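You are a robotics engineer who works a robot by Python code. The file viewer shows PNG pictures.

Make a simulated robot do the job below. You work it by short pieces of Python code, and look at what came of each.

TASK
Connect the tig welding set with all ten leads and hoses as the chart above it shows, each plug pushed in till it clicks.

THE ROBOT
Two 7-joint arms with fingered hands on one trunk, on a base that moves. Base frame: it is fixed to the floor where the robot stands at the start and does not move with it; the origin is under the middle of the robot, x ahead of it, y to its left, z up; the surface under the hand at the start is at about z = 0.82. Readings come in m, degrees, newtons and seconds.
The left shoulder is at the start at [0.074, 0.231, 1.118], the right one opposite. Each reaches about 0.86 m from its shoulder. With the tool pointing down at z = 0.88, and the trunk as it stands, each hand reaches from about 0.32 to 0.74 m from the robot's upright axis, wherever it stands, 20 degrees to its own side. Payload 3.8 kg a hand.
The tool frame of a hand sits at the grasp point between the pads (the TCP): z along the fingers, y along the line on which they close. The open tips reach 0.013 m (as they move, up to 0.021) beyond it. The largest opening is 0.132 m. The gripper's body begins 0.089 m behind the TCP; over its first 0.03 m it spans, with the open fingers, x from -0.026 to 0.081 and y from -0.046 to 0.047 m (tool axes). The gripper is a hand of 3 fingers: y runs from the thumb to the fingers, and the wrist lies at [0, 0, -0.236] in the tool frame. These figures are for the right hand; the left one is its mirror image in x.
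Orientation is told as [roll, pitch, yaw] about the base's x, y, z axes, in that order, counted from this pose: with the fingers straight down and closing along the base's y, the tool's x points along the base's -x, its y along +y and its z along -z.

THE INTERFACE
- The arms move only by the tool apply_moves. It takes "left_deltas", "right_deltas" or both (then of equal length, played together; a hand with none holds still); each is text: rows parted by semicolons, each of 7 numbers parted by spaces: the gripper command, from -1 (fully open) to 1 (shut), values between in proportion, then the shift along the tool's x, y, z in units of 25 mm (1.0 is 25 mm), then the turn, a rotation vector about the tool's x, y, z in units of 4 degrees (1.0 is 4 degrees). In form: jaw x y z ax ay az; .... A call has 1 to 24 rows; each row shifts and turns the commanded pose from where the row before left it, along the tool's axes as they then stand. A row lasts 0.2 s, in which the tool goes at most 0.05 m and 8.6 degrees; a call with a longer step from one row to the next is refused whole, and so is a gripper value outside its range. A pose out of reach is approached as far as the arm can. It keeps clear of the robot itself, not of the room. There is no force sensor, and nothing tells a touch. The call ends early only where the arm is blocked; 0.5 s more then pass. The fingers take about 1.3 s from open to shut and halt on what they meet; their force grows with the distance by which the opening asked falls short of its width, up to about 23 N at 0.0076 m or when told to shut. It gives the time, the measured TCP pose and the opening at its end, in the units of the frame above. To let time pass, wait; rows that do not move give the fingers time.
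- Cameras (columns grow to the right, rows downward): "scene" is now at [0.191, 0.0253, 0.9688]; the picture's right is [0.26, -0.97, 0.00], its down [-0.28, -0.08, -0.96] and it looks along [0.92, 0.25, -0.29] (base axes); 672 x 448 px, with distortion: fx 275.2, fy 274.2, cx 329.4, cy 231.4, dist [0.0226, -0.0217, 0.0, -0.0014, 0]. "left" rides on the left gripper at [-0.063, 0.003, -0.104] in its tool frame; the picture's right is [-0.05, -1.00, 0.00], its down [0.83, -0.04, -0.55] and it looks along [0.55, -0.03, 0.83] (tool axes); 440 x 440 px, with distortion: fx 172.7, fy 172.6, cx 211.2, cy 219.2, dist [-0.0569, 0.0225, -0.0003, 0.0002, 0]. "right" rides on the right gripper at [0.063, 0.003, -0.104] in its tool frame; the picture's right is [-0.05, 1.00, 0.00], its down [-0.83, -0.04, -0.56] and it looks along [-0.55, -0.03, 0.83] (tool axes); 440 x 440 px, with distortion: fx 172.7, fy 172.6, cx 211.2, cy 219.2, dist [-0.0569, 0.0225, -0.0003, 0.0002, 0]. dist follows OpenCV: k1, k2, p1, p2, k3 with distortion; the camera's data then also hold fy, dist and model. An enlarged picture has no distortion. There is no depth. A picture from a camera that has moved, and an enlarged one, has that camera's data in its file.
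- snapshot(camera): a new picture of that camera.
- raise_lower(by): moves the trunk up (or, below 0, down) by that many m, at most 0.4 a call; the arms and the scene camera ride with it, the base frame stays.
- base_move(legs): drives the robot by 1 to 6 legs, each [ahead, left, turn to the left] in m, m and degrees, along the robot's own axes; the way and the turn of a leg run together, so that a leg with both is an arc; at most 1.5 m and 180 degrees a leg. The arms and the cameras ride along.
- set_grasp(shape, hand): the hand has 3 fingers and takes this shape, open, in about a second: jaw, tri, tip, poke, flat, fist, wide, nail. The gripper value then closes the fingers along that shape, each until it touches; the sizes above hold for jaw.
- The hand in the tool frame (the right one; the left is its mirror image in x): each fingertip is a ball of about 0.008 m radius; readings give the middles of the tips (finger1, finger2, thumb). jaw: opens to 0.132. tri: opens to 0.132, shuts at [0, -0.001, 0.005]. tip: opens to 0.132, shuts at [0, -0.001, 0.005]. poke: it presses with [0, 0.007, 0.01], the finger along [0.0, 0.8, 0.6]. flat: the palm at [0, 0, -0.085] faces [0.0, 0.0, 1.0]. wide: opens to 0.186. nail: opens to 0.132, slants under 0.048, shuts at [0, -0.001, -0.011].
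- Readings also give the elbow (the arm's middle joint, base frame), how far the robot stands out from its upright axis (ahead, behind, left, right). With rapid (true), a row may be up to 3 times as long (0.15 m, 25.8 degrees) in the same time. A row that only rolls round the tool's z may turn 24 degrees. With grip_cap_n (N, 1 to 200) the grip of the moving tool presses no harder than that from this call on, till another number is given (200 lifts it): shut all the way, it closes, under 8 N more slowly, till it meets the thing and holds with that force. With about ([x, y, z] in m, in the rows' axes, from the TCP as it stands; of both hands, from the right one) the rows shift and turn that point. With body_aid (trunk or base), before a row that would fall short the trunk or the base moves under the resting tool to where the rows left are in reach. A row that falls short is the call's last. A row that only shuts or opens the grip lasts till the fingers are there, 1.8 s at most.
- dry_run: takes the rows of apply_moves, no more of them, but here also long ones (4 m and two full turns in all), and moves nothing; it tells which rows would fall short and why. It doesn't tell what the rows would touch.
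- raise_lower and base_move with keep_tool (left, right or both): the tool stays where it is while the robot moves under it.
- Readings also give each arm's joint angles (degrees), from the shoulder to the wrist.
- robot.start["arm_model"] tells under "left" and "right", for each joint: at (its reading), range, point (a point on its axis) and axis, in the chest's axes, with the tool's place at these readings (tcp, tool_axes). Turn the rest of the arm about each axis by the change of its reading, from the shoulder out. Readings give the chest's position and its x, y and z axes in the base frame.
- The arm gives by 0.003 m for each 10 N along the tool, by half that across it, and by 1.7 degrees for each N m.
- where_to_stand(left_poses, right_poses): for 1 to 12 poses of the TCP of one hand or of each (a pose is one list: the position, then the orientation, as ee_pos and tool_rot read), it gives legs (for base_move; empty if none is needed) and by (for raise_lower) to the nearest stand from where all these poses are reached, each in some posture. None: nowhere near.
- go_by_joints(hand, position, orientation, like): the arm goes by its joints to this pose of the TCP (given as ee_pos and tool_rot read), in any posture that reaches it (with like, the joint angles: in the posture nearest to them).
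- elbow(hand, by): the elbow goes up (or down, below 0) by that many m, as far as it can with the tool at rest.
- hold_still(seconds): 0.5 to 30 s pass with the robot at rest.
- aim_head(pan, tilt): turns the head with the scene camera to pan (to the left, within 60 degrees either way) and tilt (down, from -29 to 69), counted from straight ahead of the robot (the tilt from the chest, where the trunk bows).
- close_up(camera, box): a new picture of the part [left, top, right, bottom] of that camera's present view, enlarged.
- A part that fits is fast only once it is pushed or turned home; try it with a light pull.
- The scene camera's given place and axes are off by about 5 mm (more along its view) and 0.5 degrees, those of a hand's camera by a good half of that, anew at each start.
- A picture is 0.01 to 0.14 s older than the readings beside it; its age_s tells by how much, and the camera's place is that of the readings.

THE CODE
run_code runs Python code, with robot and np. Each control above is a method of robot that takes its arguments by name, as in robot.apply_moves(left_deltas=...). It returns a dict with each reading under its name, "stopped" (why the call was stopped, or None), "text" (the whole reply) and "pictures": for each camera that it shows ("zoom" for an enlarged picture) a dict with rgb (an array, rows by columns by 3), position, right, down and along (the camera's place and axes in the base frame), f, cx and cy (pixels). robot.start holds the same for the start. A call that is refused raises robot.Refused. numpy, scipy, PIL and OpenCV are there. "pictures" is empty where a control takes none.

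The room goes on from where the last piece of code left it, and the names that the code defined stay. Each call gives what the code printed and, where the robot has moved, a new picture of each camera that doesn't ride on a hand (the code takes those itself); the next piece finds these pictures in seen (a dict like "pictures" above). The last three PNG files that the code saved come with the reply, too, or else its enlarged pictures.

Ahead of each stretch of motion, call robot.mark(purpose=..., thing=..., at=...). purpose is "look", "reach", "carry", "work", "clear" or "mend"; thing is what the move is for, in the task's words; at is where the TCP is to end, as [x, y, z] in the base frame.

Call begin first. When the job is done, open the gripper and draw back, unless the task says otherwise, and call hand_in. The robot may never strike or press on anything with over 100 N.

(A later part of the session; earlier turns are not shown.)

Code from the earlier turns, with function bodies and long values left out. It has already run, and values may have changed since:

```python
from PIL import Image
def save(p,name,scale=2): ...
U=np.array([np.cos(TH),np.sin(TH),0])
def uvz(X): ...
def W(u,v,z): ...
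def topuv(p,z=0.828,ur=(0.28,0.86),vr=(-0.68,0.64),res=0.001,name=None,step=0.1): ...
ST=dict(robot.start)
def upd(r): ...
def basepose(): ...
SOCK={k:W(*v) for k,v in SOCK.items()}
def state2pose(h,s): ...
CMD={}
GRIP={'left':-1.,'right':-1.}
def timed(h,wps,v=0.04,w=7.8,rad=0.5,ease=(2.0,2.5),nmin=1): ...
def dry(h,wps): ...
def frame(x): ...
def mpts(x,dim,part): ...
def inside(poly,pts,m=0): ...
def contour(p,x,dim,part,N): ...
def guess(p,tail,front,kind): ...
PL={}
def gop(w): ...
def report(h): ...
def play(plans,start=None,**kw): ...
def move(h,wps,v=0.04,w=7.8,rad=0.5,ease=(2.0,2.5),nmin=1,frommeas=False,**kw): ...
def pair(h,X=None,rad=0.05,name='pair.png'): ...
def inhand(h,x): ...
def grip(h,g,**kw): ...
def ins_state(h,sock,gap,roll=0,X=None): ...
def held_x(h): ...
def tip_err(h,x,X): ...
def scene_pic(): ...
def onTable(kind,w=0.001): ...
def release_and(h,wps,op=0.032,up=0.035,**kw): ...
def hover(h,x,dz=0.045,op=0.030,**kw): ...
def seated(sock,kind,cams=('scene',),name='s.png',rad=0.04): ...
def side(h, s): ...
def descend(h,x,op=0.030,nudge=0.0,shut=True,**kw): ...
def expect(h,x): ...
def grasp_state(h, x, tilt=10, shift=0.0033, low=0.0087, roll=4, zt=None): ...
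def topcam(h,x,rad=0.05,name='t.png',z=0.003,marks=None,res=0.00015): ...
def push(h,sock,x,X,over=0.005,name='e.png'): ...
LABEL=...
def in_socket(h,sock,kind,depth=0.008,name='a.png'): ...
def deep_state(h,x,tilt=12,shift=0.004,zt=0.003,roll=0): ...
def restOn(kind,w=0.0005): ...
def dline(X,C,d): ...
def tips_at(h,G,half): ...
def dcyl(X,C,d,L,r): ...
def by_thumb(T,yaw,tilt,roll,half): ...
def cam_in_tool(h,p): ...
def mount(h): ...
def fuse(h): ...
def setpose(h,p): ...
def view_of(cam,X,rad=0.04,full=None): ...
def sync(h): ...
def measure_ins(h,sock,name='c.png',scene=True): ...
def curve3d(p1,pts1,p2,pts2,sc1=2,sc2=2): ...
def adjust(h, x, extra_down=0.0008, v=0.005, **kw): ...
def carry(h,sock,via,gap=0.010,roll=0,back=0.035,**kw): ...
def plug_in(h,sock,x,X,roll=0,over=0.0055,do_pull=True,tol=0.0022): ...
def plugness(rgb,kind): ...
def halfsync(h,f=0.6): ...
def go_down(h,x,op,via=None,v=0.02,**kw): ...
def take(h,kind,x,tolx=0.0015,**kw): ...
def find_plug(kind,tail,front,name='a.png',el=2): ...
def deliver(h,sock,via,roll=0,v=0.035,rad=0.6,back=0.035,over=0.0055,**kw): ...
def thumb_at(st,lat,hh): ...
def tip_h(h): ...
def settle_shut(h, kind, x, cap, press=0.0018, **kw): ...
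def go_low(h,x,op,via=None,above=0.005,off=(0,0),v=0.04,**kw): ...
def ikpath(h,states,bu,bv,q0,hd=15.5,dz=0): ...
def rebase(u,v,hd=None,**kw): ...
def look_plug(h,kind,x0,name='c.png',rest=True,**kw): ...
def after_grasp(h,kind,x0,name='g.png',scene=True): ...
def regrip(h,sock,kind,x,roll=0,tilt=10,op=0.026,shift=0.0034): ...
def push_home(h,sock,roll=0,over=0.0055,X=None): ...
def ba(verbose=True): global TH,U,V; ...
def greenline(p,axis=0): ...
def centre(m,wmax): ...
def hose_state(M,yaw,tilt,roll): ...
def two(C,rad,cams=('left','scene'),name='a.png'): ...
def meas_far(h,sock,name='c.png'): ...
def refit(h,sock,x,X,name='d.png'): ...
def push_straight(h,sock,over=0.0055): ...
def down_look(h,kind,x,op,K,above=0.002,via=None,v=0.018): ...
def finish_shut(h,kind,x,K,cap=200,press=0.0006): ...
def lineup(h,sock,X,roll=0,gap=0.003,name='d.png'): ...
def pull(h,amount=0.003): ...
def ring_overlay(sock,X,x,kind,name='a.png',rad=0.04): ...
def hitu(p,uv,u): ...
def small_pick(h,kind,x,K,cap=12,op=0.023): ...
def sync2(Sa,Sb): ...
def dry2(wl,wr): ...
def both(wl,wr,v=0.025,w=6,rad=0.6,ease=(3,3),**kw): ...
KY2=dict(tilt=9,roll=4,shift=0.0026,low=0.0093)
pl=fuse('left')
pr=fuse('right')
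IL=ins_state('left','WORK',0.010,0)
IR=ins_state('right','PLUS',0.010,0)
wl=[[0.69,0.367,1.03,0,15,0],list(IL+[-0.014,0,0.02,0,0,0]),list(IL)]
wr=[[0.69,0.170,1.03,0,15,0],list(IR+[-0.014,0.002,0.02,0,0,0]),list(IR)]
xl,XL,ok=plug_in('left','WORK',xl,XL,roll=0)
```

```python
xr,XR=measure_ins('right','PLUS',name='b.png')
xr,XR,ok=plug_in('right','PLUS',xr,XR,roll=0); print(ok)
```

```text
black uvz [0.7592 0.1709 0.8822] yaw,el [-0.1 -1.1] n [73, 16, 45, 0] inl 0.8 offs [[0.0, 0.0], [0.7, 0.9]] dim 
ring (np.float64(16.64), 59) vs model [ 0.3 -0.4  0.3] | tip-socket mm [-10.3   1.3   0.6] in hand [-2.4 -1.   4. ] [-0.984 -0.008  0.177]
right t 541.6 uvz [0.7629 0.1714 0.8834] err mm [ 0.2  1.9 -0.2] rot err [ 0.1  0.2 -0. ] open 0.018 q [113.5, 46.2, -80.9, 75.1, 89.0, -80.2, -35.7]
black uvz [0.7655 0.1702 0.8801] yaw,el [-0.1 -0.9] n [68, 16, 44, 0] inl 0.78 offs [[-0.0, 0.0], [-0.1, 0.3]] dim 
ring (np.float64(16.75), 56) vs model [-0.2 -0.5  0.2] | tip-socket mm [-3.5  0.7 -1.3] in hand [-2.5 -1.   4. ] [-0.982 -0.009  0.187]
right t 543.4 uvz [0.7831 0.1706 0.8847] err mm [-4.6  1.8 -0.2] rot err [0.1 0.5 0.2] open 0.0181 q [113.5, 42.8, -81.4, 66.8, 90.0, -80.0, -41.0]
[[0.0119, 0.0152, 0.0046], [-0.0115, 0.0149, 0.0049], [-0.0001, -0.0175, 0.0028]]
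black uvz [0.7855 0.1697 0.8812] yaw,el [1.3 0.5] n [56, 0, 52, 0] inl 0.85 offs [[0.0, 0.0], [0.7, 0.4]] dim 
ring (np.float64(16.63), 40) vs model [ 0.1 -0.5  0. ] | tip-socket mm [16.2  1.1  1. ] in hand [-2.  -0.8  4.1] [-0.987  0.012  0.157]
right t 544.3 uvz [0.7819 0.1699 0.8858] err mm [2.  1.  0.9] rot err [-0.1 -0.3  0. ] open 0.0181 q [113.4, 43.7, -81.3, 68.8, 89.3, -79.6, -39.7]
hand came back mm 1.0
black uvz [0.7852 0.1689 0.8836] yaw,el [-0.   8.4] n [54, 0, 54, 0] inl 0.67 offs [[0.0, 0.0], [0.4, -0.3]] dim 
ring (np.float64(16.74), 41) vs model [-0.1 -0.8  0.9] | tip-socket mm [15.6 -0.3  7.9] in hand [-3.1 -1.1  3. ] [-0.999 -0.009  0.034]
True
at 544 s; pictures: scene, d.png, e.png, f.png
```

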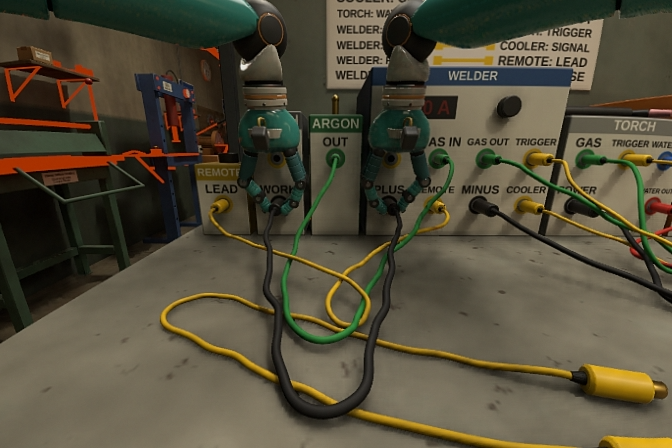

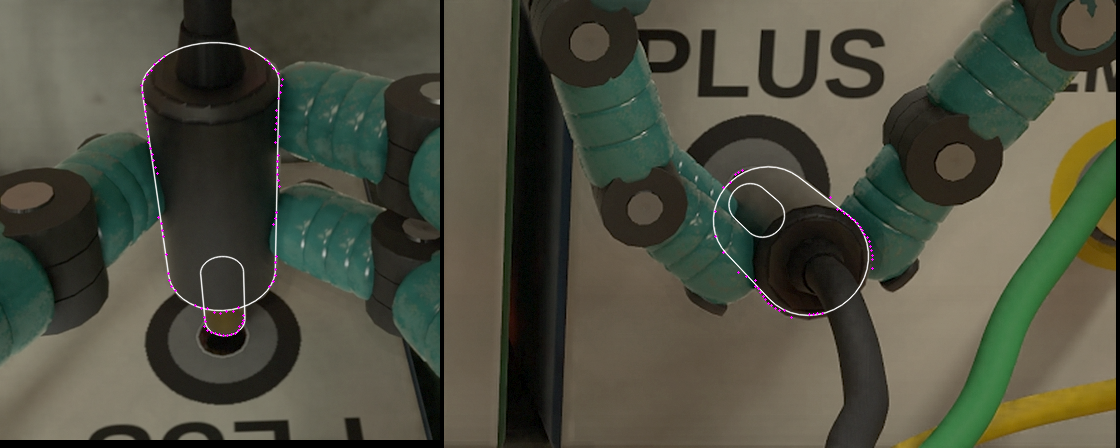

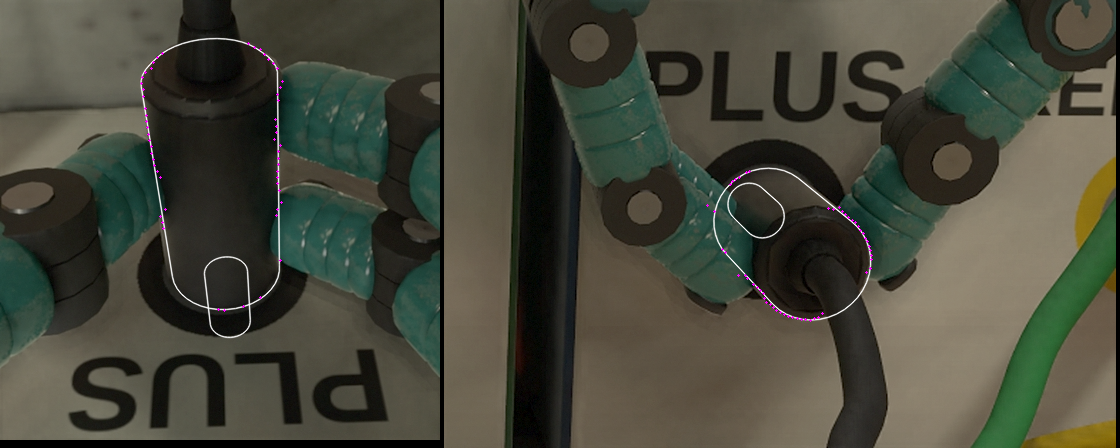

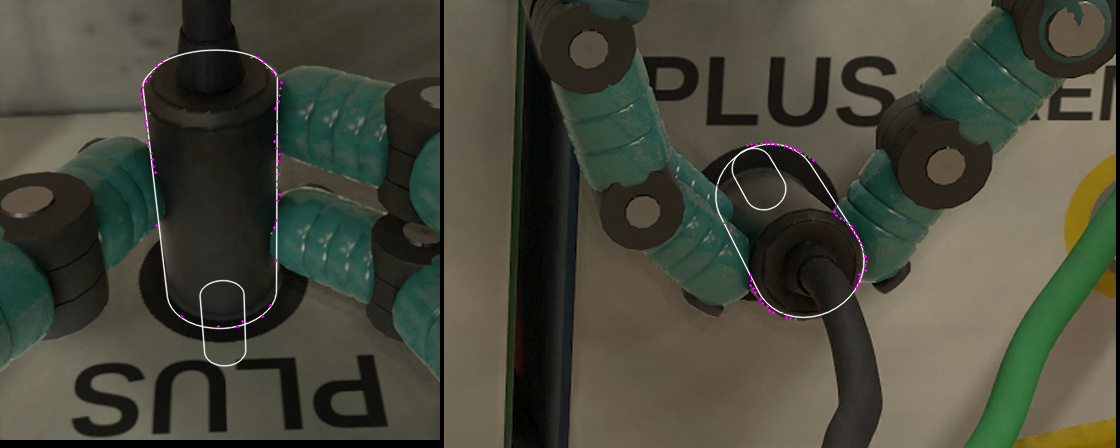

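```python
a=view_of('right',SOCK['WORK']-U*0.015,0.04); b=view_of('left',SOCK['PLUS']-U*0.015,0.04)
def gam(I,g=0.6): return np.clip(255*(I/255.)**g,0,255).astype(np.uint8)
Image.fromarray(gam(np.hstack([a['rgb'],b['rgb']]))).resize((1320,660)).save('a.png')
```

```text
at 544 s; pictures: a.png
```

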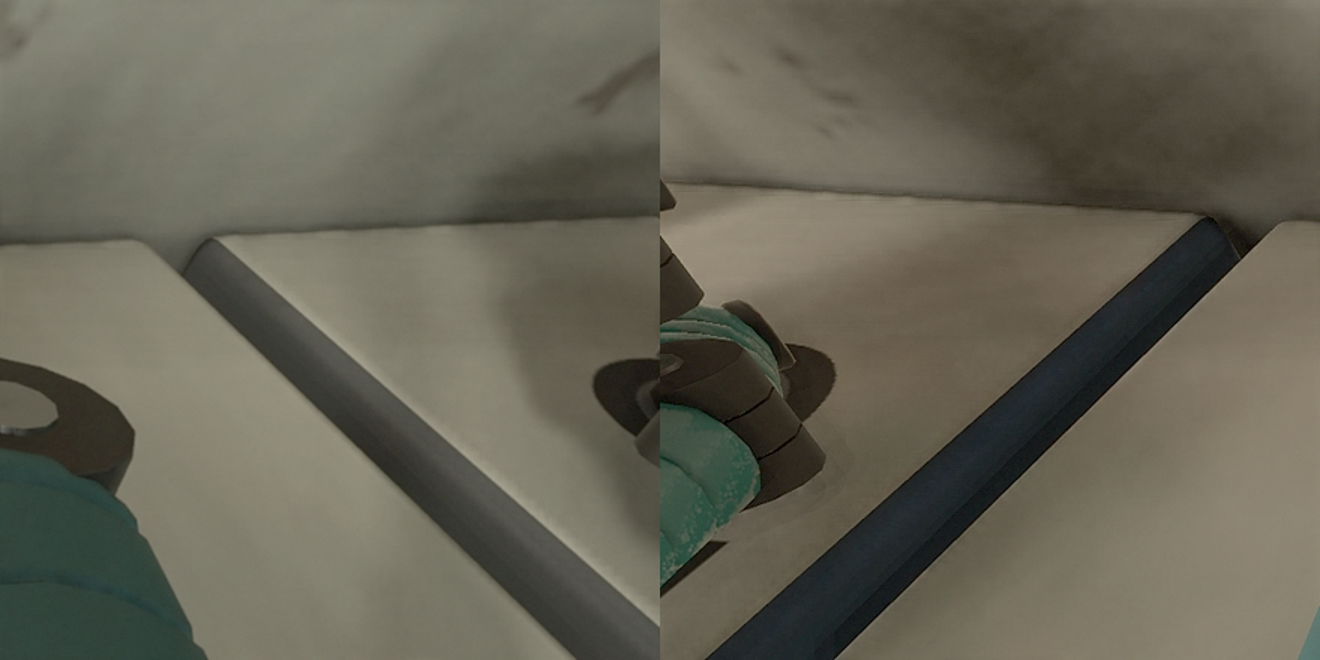

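```python
robot.mark(purpose="look",thing="yellow SENSE lead",at=W(*CMD['right'][:3]).tolist())
upd(robot.aim_head(pan=-32,tilt=33))
s=scene_pic(); save(s,'a.png',2); topuv(s,z=0.828,ur=(0.30,0.82),vr=(-0.25,0.5),res=0.0007,name='b.png')
print(uvz(s['position']))
```

```text
[0.3036 0.2236 0.9513]
at 546 s; pictures: scene, a.png, b.png
```

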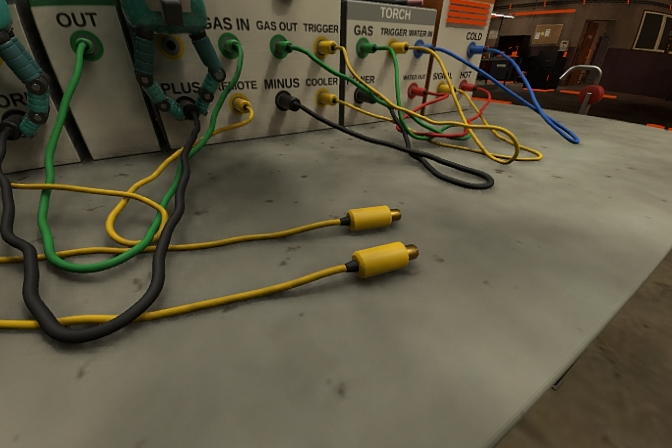

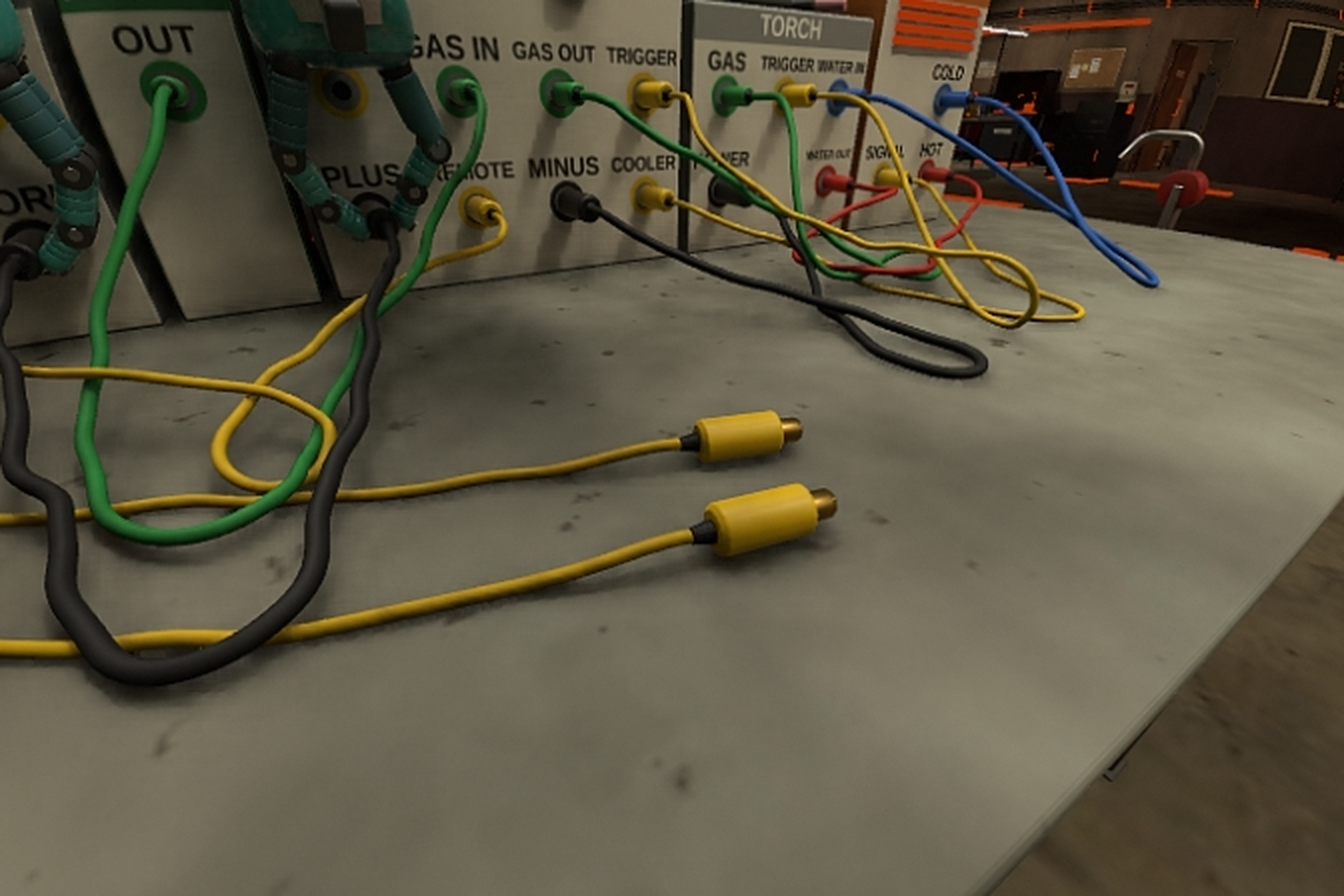

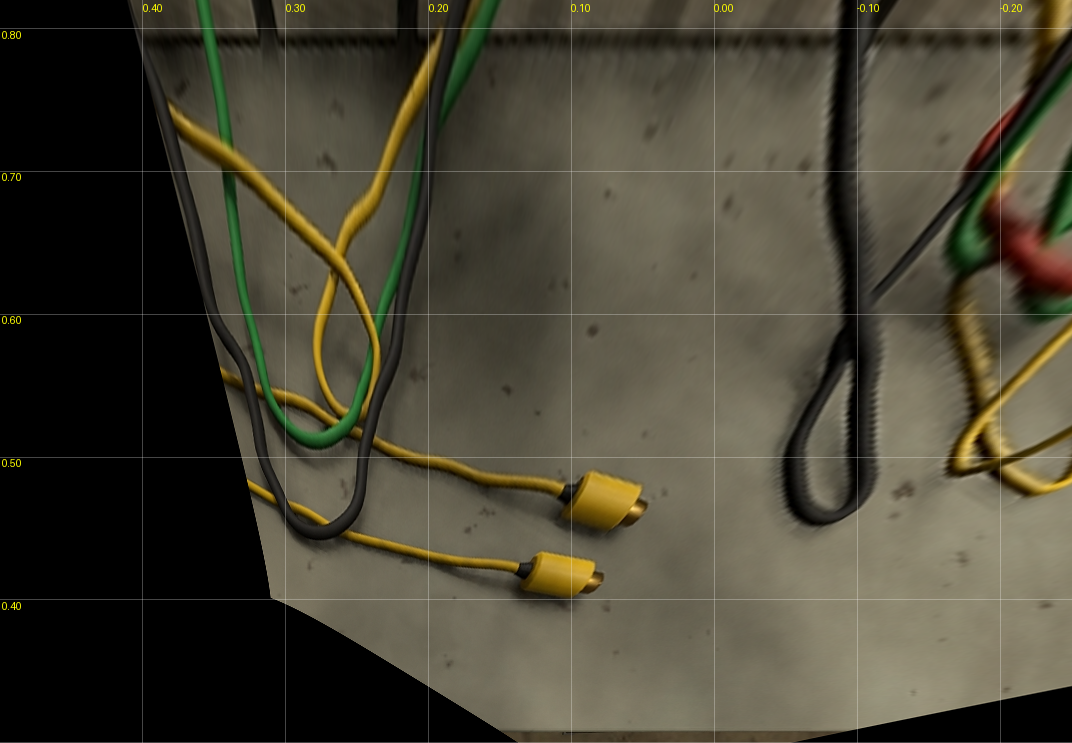

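```python
yf=find_plug('yellow',(349,220),(390,215),name='a.png'); yn=find_plug('yellow',(356,264),(407,254),name='b.png')
PL['ya1'],PL['ya2']=yf,yn
Image.fromarray(np.hstack([np.array(Image.open(n).convert('RGB').resize((672,448))) for n in ('a.png','b.png')])).save('b.png')
Gn=grasp_state('right',yn,**KY2); Gf=grasp_state('left',yf,**KY2); print(Gn,Gf)
cr=CMD['right'].copy()
dry('right',[cr+[-0.01,0,0.04,0,0,0],[0.62,0.10,1.0,-40,9,2],Gn+[0,0,0.05,0,0,0],Gn,Gn+[0,0,0.03,0,0,0],[0.45,-0.06,0.88,-90,9,4]])
dry('left',[CMD['left']+[-0.01,0,0.04,0,0,0],[0.60,0.33,1.0,-60,9,-2],Gf+[0,0,0.05,0,0,0],Gf])
print(robot.where_to_stand.__doc__)
```

```text
yellow uvz [0.463  0.0854 0.8303] yaw,el [-107.7    0.2] n [80, 22] inl 0.99 offs [[-0.0, -0.8]] dim 
yellow uvz [0.4132 0.1149 0.8303] yaw,el [-101.2    0.3] n [70, 24] inl 0.96 offs [[-0.1, -0.9]] dim 
[   0.4136    0.1183    0.8357 -101.2058    9.        4.    ] [   0.4643    0.0885    0.8357 -107.7133    9.       -4.    ]
right hand would fall short: row 3, 4, 5, 6 (row 3: joint 4, 6 at its end (1 is at the shoulder); short by 0.027 m and 6.0 degrees; another posture of the arm reaches the last pose; with body_aid the robot looks for a place from which the rows are in reach)
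right fingertips at the last pose, as now bent (base frame): [[0.459, 0.082, 0.875], [0.465, 0.059, 0.878], [0.431, 0.062, 0.876]]
every row is in reach
left fingertips at the last pose, as now bent (base frame): [[0.402, 0.227, 0.829], [0.402, 0.203, 0.833], [0.434, 0.214, 0.83]]
None
at 546 s; pictures: scene, a.png, b.png
```

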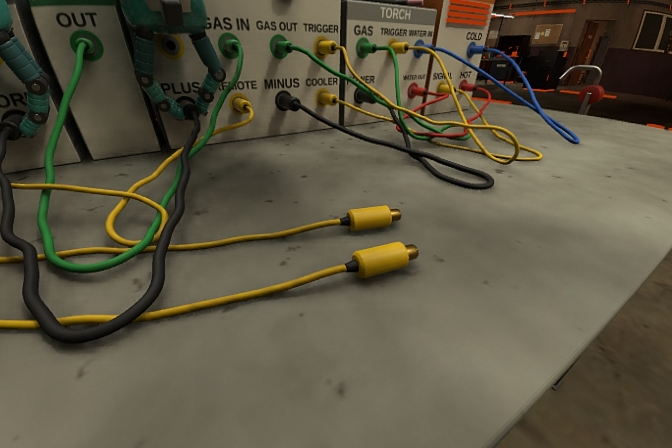

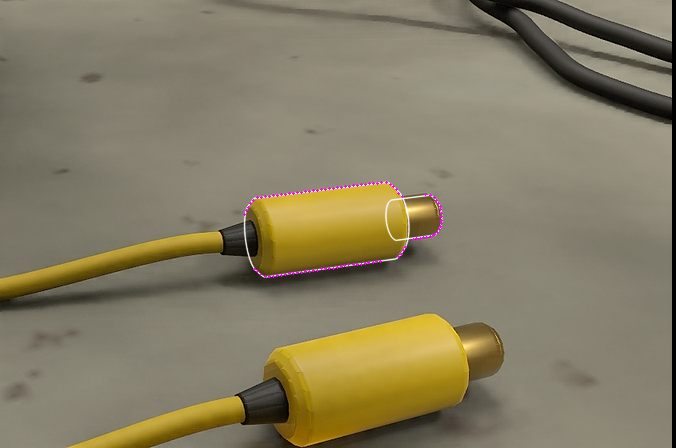

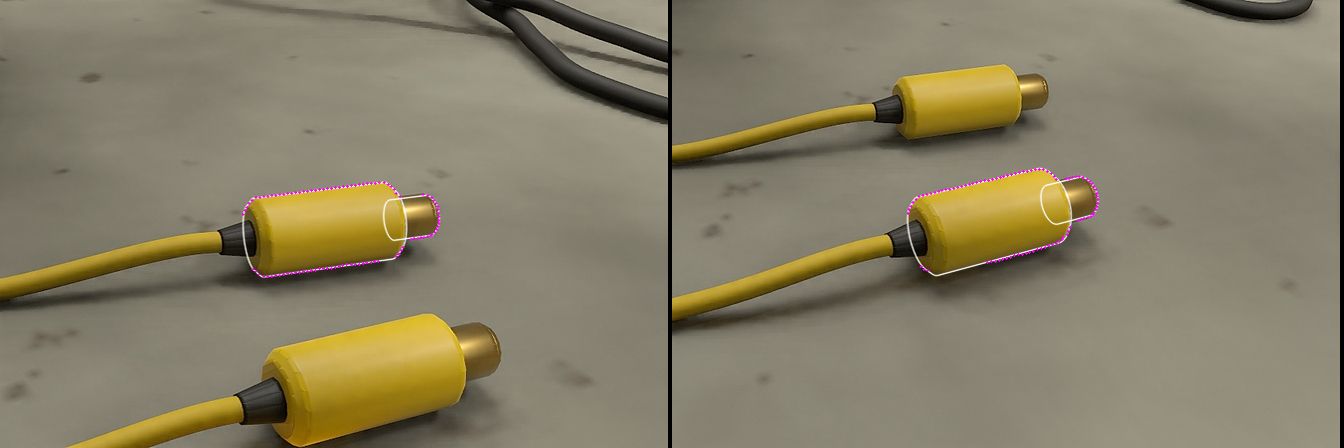

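```python
def release_both(wl,wr,op=0.032,up=0.035,v=0.035,w=7,rad=0.6,ease=(2,3),**kw):
    g=gop(op); W_={}; C={}
    for h,wp in (('left',wl),('right',wr)):
        c=CMD[h].copy(); R=state2pose(h,c)[1]; a=c.copy(); a[:3]+=uvz(-R[:,2]*up)+[-0.008,0,0]
        GRIP[h]=g; W_[h]=[list(a)+[g]]+wp; C[h]=c
    n=max(len(timed(h,W_[h],v,w,rad,ease)) for h in W_)
    return play({h:np.r_[[np.r_[C[h],g]],timed(h,W_[h],v,w,rad,ease,nmin=n)] for h in W_},**kw)
g=gop(0.027)
wl=[[0.72,0.37,0.99,-8,9,0,gop(0.032)],[0.62,0.39,1.01,-55,9,-3,g]]
wr=[[0.72,0.165,0.99,-8,9,0,gop(0.032)],[0.61,0.13,1.01,-55,9,3,g]]
dry2(wl,wr)
robot.mark(purpose="clear",thing="black plugs in %s and %s"%(LABEL['WORK'],LABEL['PLUS']),at=W(0.61,0.13,1.01).tolist())
release_both(wl,wr)
robot.mark(purpose="reach",thing="yellow SENSE lead",at=W(*Gn[:3]).tolist())
rebase(0.062,0.262)
print(CMD)
a=view_of('left',SOCK['WORK']-U*0.02,0.04); b=view_of('right',SOCK['PLUS']-U*0.02,0.04)
Image.fromarray(gam(np.hstack([a['rgb'],b['rgb']]))).resize((1320,660)).save('a.png')
Gn=grasp_state('right',yn,**KY2)
dry('right',[Gn+[0,0,0.05,0,0,0],Gn,Gn+[0,0,0.03,0,0,0],[0.415,-0.07,0.88,-95,9,4]])
```

```text
every row is in reach
left fingertips at the last pose, as now bent (base frame): [[0.466, 0.542, 1.004], [0.485, 0.528, 1.007], [0.496, 0.56, 1.005]]
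right fingertips at the last pose, as now bent (base frame): [[0.549, 0.313, 1.004], [0.568, 0.298, 1.008], [0.538, 0.281, 1.006]]
left t 549.8 uvz [0.6197 0.3902 1.0102] err mm [-0.3  0.2  0.2] rot err [-0.2 -0.2  0. ] open 0.0278 q [117.1, 65.7, -66.5, 104.1, 106.9, -90.6, -77.8]
right t 549.8 uvz [0.6105 0.1318 1.0089] err mm [ 0.5  1.8 -1.1] rot err [-0.   0.2  0. ] open 0.0276 q [128.0, 64.3, -79.1, 109.1, 102.8, -94.9, 38.3]
base [0.0647 0.2661 0.    ] 16.1
{'right': array([  0.5446,   0.121 ,   1.01  , -55.3231,   8.9973,   3.0709]), 'left': array([  0.5564,   0.3811,   1.0122, -55.2855,   9.3196,  -2.8321])}
every row is in reach
right fingertips at the last pose, as now bent (base frame): [[0.439, 0.065, 0.874], [0.443, 0.041, 0.878], [0.397, 0.044, 0.874]]
at 551 s; pictures: scene, a.png
```

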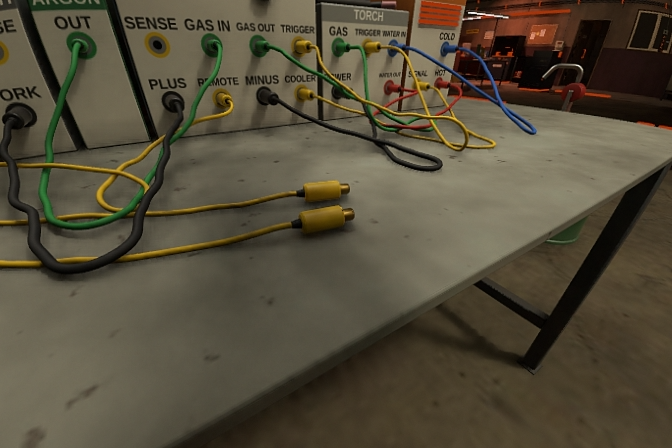

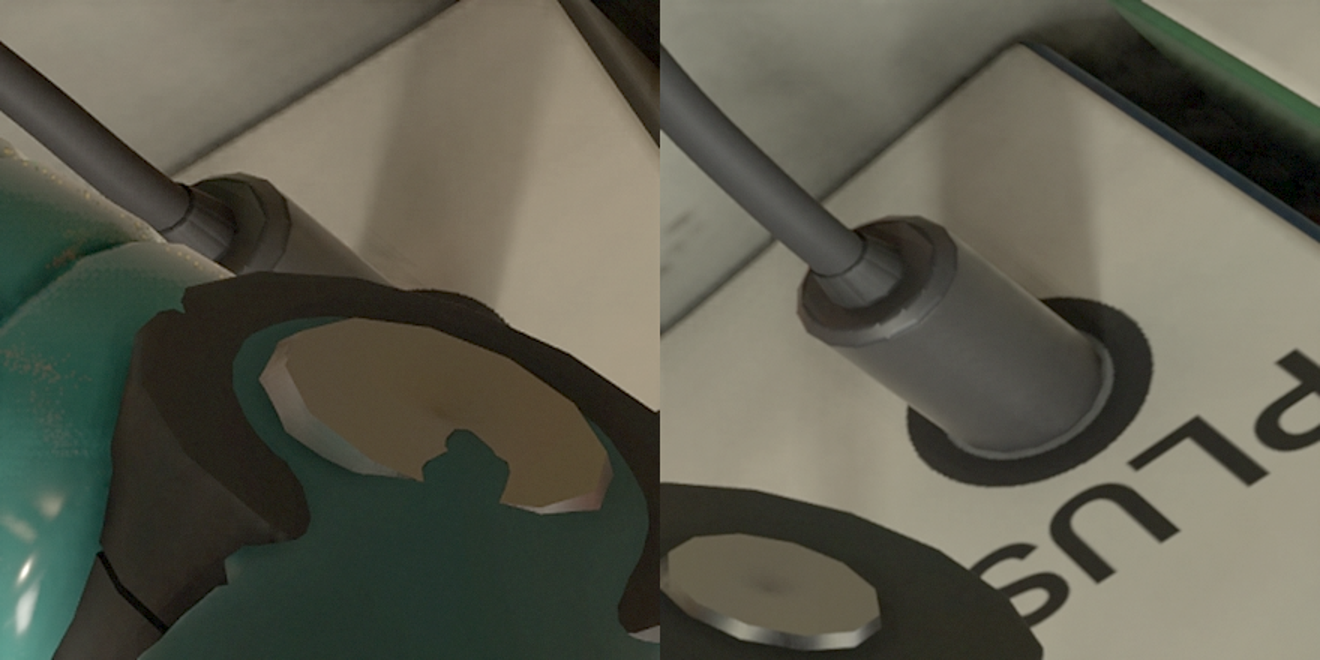

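```python
hv=hover('right',yn,0.040,0.026,**KY2)
wr=[[0.44,0.118,0.94,-92,9,4,gop(0.026)],hv]
wl=[[0.53,0.37,0.995,-80,9,-4,gop(0.026)],[0.50,0.35,0.98,-104,9,-4,gop(0.026)]]
robot.mark(purpose="reach",thing="yellow plug",at=W(*Gn[:3]).tolist())
both(wl,wr,v=0.03)
fuse('right'); yn=look_plug('right','yellow',yn,prior=(.005,.005,.002,8,3))
topcam('right',yn,0.06,marks=(grasp_state('right',yn,**KY2),0.026),z=0.0095)
```

```text
left t 553.9 uvz [0.4996 0.3485 0.9793] err mm [-0.4 -1.5 -0.7] rot err [ 0.2  0.2 -0.1] open 0.027 q [112.1, 59.9, -62.8, 108.7, 109.8, -93.9, -116.9]
right t 553.9 uvz [0.4168 0.1194 0.8757] err mm [3.2 1.2 0. ] rot err [-0.2  0.3  0.1] open 0.026 q [120.3, 62.1, -88.7, 135.0, 95.0, -85.1, 109.0]
yellow uvz [0.4133 0.1136 0.8298] yaw,el [-101.4    0.4] n [80, 22, 10, 13] inl 0.97 offs [[-0.0, -0.0], [-0.9, -0.6]] dim 
in tool [ 1.6 -4.7 46.1] [-0.988 -0.005  0.153]
at 554 s; pictures: scene, c.png, t.png
```

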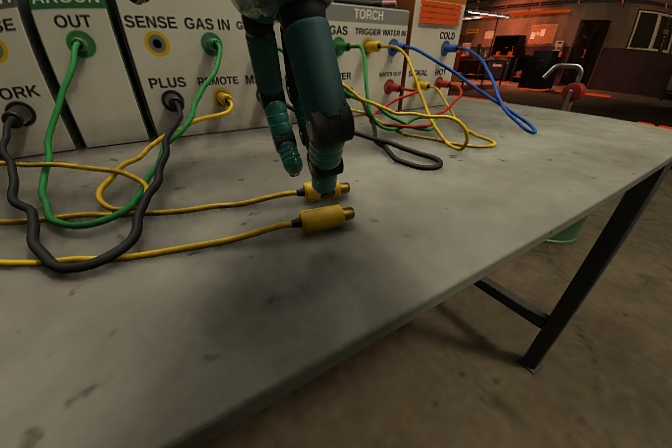

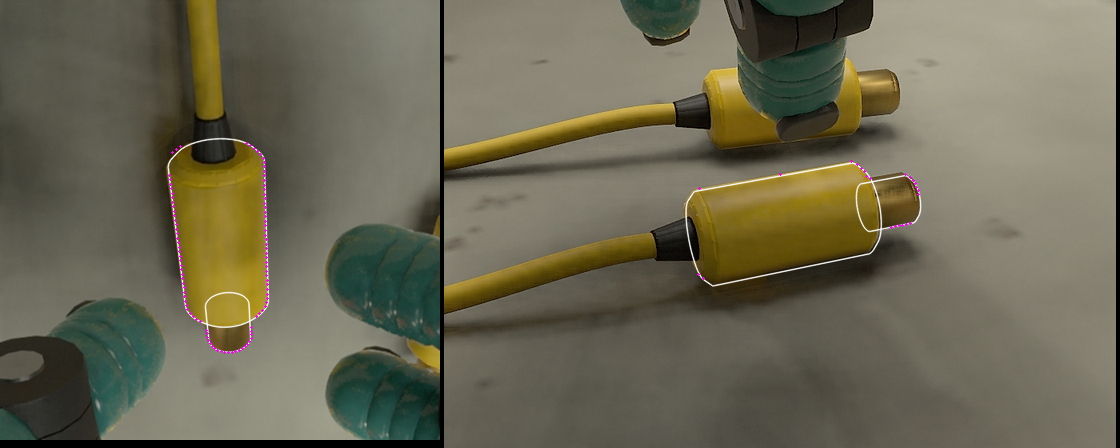

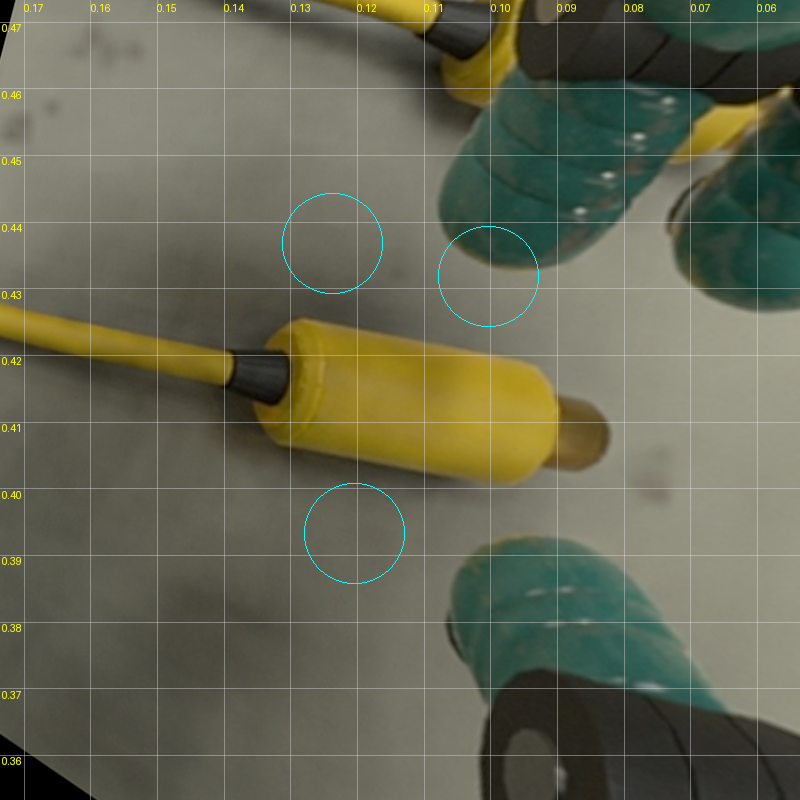

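```python
yn=down_look('right','yellow',yn,0.026,KY2,above=0.0015)
yn,ok=finish_shut('right','yellow',yn,KY2,cap=200,press=0.001)
print(yn,ok,ST['right_opening'])
```

```text
right t 555.2 uvz [0.4138 0.1161 0.8372] err mm [ 0.1 -0.8  0. ] rot err [ 0.1 -0.1  0.1] open 0.026 q [116.5, 60.5, -92.7, 135.8, 87.8, -82.3, 111.7]
yellow uvz [0.414  0.1136 0.8302] yaw,el [-101.5   -0.5] n [71, 17, 16, 19] inl 0.98 offs [[0.0, 0.0], [-0.5, -0.3]] dim 
in tool [-0.9  0.3  6.8] [-0.987 -0.003  0.163]
tips [0.0111 0.014  0.0109]
to go [ 0.8  1.3 -1.1] [-0.1  0.1 -0.1]
right t 556.8 uvz [0.4152 0.1176 0.8366] err mm [ 0.8 -0.7  1.5] rot err [ 0.1 -0.1  0. ] open 0.0152 q [116.4, 60.2, -92.7, 135.6, 87.7, -82.3, 111.8]
[[0.012, 0.0152, 0.0044], [-0.0119, 0.0153, 0.0048], [0.0, -0.0132, 0.0027]]
yellow uvz [0.414  0.1141 0.8305] yaw,el [-102.6    0.4] n [41, 17, 27, 28] inl 0.9 offs [[0.0, 0.0], [-0.2, -0.2]] dim 
in hand [-2.3  0.5  6.4] [-0.989 -0.019  0.147]
tips [0.0107 0.014  0.0123]
[   0.414     0.1141    0.8305 -102.5888    0.411 ] True 0.0152
at 557 s; pictures: scene, c.png, g.png
```

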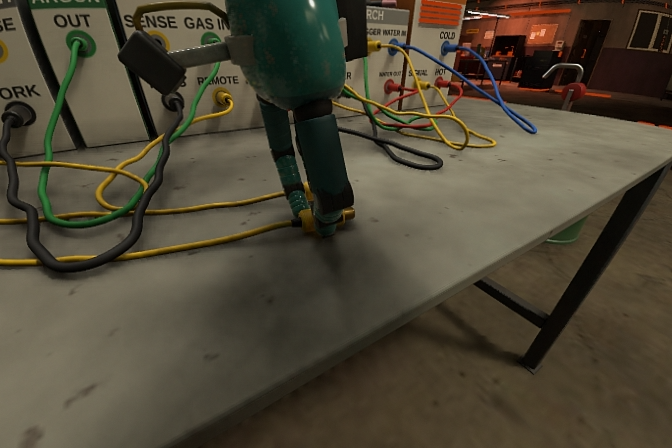

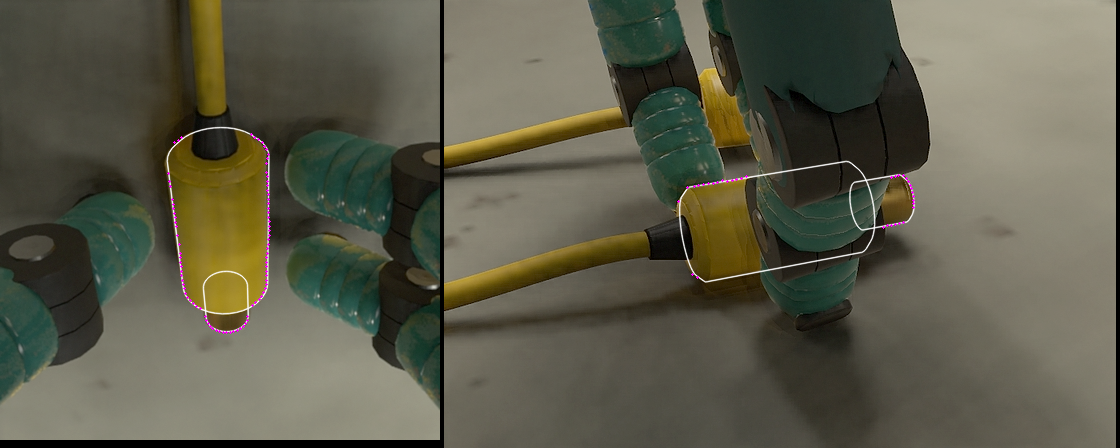

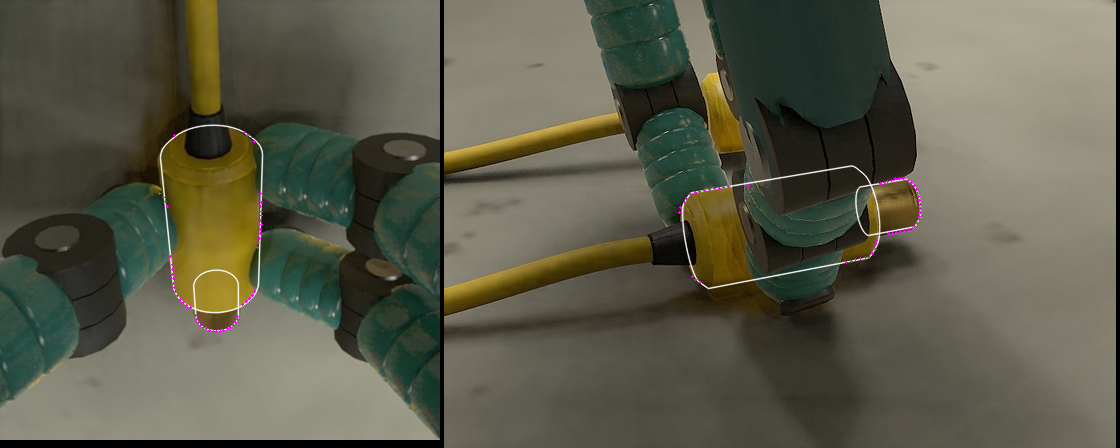

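```python
c=CMD['right'].copy()
wr=[list(c+[-0.002,-0.005,0.025,0,0,0]),[0.41,-0.075,0.878,-95,9,4]]
wl=[[0.485,0.24,0.96,-104,9,-4],[0.48,0.13,0.925,-100,9,-4]]
dry2(wl,wr)
robot.mark(purpose="reach",thing="second yellow plug",at=W(*Gf[:3]).tolist())
both(wl,wr,v=0.025)
print(ST['right_fingertips'])
pl=fuse('left'); save(pl,'a.png',2); save(scene_pic(),'b.png',2)
```

```text
every row is in reach
left fingertips at the last pose, as now bent (base frame): [[0.403, 0.268, 0.92], [0.406, 0.245, 0.924], [0.447, 0.261, 0.92]]
right fingertips at the last pose, as now bent (base frame): [[0.427, 0.057, 0.871], [0.432, 0.034, 0.874], [0.401, 0.04, 0.872]]
left t 559.9 uvz [0.4801 0.1304 0.9249] err mm [ 0.1  0.4 -0.1] rot err [ 0.1 -0.2 -0.1] open 0.027 q [118.5, 24.3, -71.4, 87.4, 100.3, -85.6, -100.9]
right t 559.9 uvz [ 0.4092 -0.0748  0.8767] err mm [-0.8  0.2 -1.3] rot err [ 0.1 -0.2 -0.2] open 0.0151 q [113.3, 104.6, -92.8, 142.4, 87.7, -81.0, 68.0]
[[0.012, 0.0152, 0.0044], [-0.0119, 0.0153, 0.0048], [0.0, -0.0132, 0.0027]]
at 560 s; pictures: scene, a.png, b.png
```

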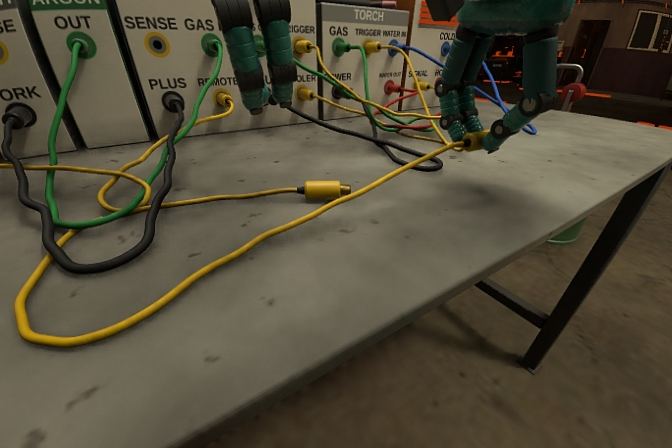

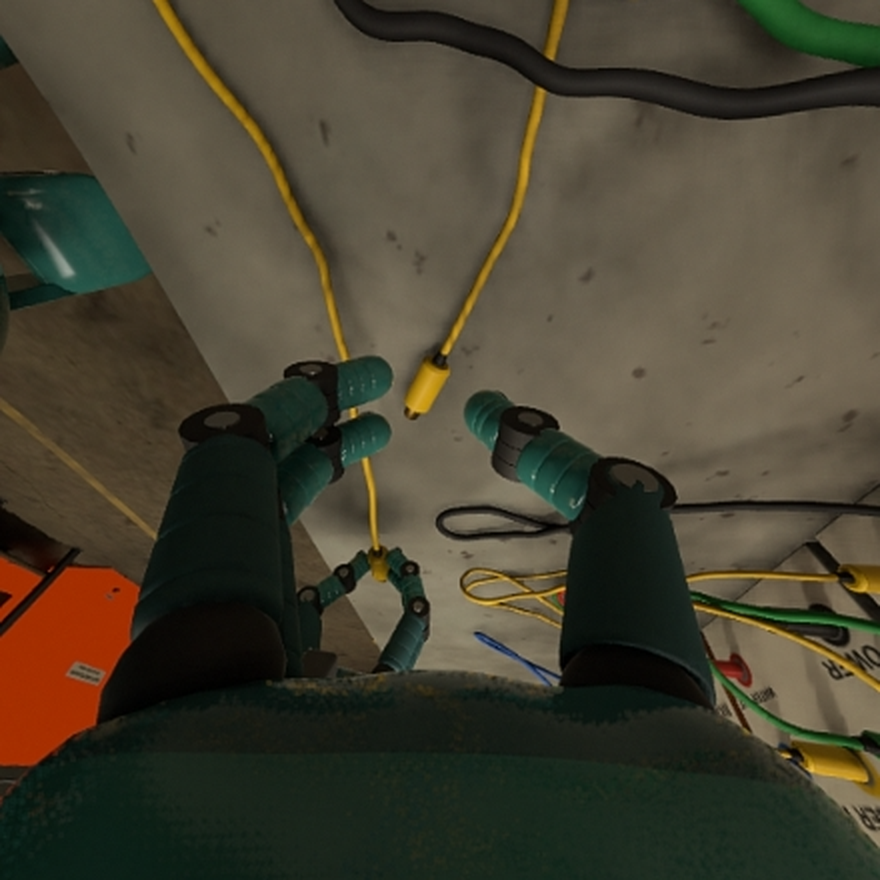

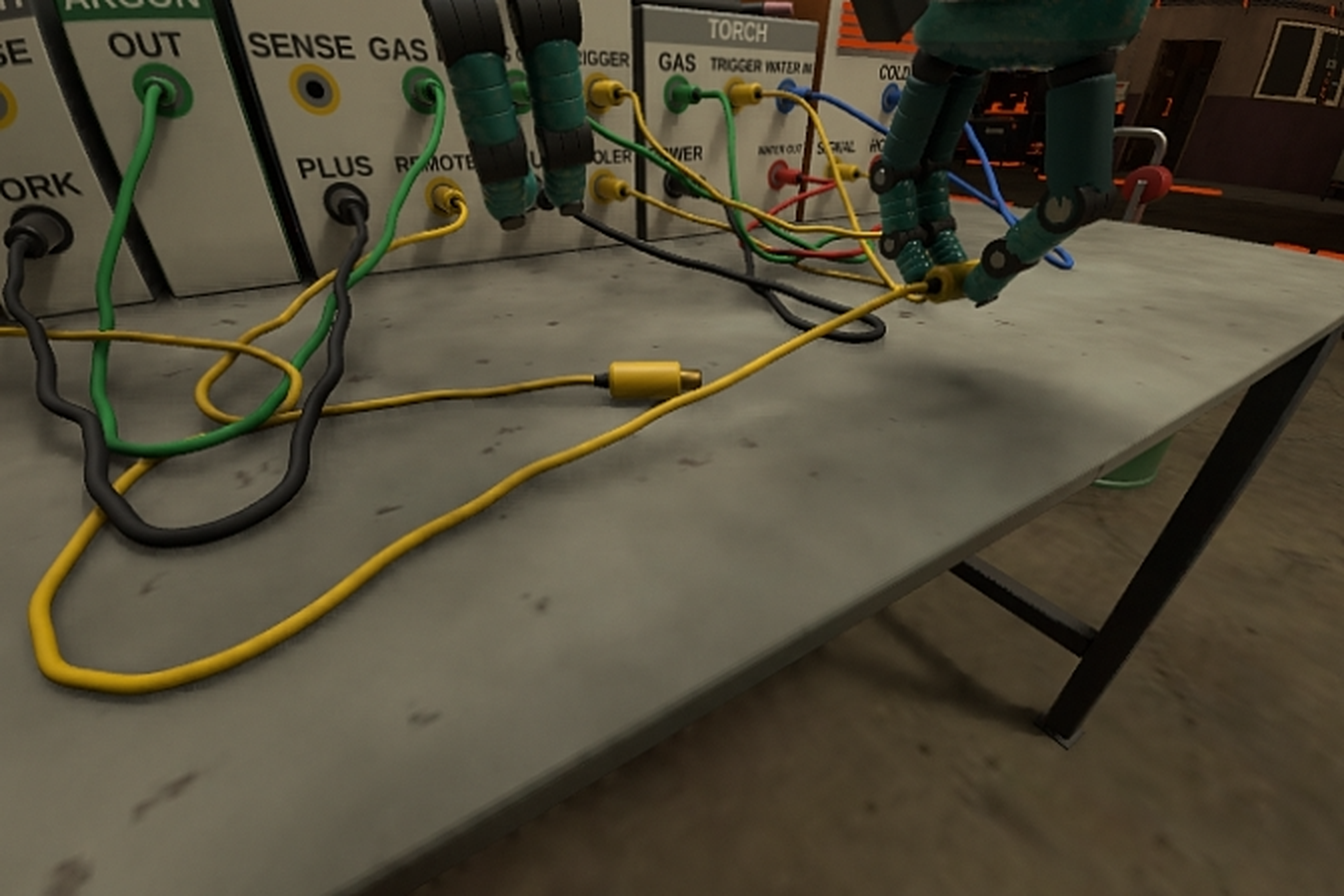

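```python
yf=find_plug('yellow',(306,190),(340,190),name='a.png')
fuse('left'); yf=look_plug('left','yellow',yf,prior=(.005,.005,.002,8,3))
Gf=grasp_state('left',yf,**KY2); print(Gf)
wl=[list(Gf+[0.002,0.004,0.06,0,0,0]),list(Gf+[0,0,0.032,0,0,0])]
wr=[[0.41,-0.085,0.878,-95,9,4],[0.41,-0.095,0.878,-95,9,4]]
dry2(wl,wr)
robot.mark(purpose="reach",thing="second yellow plug",at=W(*Gf[:3]).tolist())
both(wl,wr,v=0.02)
fuse('left'); yf=look_plug('left','yellow',yf,prior=(.005,.005,.002,8,3))
topcam('left',yf,0.06,marks=(grasp_state('left',yf,**KY2),0.026),z=0.0095)
```

```text
yellow uvz [0.4681 0.0815 0.8302] yaw,el [-120.3    0.3] n [80, 27] inl 0.88 offs [[-0.0, 0.1]] dim 
yellow uvz [0.4663 0.0834 0.8299] yaw,el [-120.3    0.1] n [84, 23, 18, 15] inl 0.96 offs [[0.0, -0.0], [0.5, -0.6]] dim 
in tool [ 34.2  -1.9 101.1] [0.924 0.344 0.167]
[   0.4683    0.0861    0.8357 -120.3006    9.       -4.    ]
every row is in reach
left fingertips at the last pose, as now bent (base frame): [[0.409, 0.228, 0.862], [0.404, 0.204, 0.866], [0.448, 0.206, 0.862]]
right fingertips at the last pose, as now bent (base frame): [[0.433, 0.037, 0.873], [0.438, 0.013, 0.877], [0.407, 0.02, 0.875]]
left t 561.8 uvz [0.4682 0.0855 0.8649] err mm [-0.1 -0.6 -2.8] rot err [ 0.4  0.2 -0.3] open 0.027 q [116.5, 13.1, -74.9, 75.5, 98.3, -84.5, -123.5]
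right t 561.8 uvz [ 0.4091 -0.0948  0.8768] err mm [-0.9  0.2 -1.2] rot err [ 0.1 -0.2 -0.1] open 0.0151 q [112.6, 108.5, -92.6, 141.2, 87.9, -80.6, 62.9]
yellow uvz [0.4669 0.084  0.8299] yaw,el [-121.    -0.1] n [84, 21, 15, 1] inl 0.97 offs [[-0.0, -0.0], [0.4, -0.7]] dim 
in tool [-2.6 -2.3 34.9] [0.988 0.008 0.155]
at 562 s; pictures: scene, a.png, c.png, t.png
```

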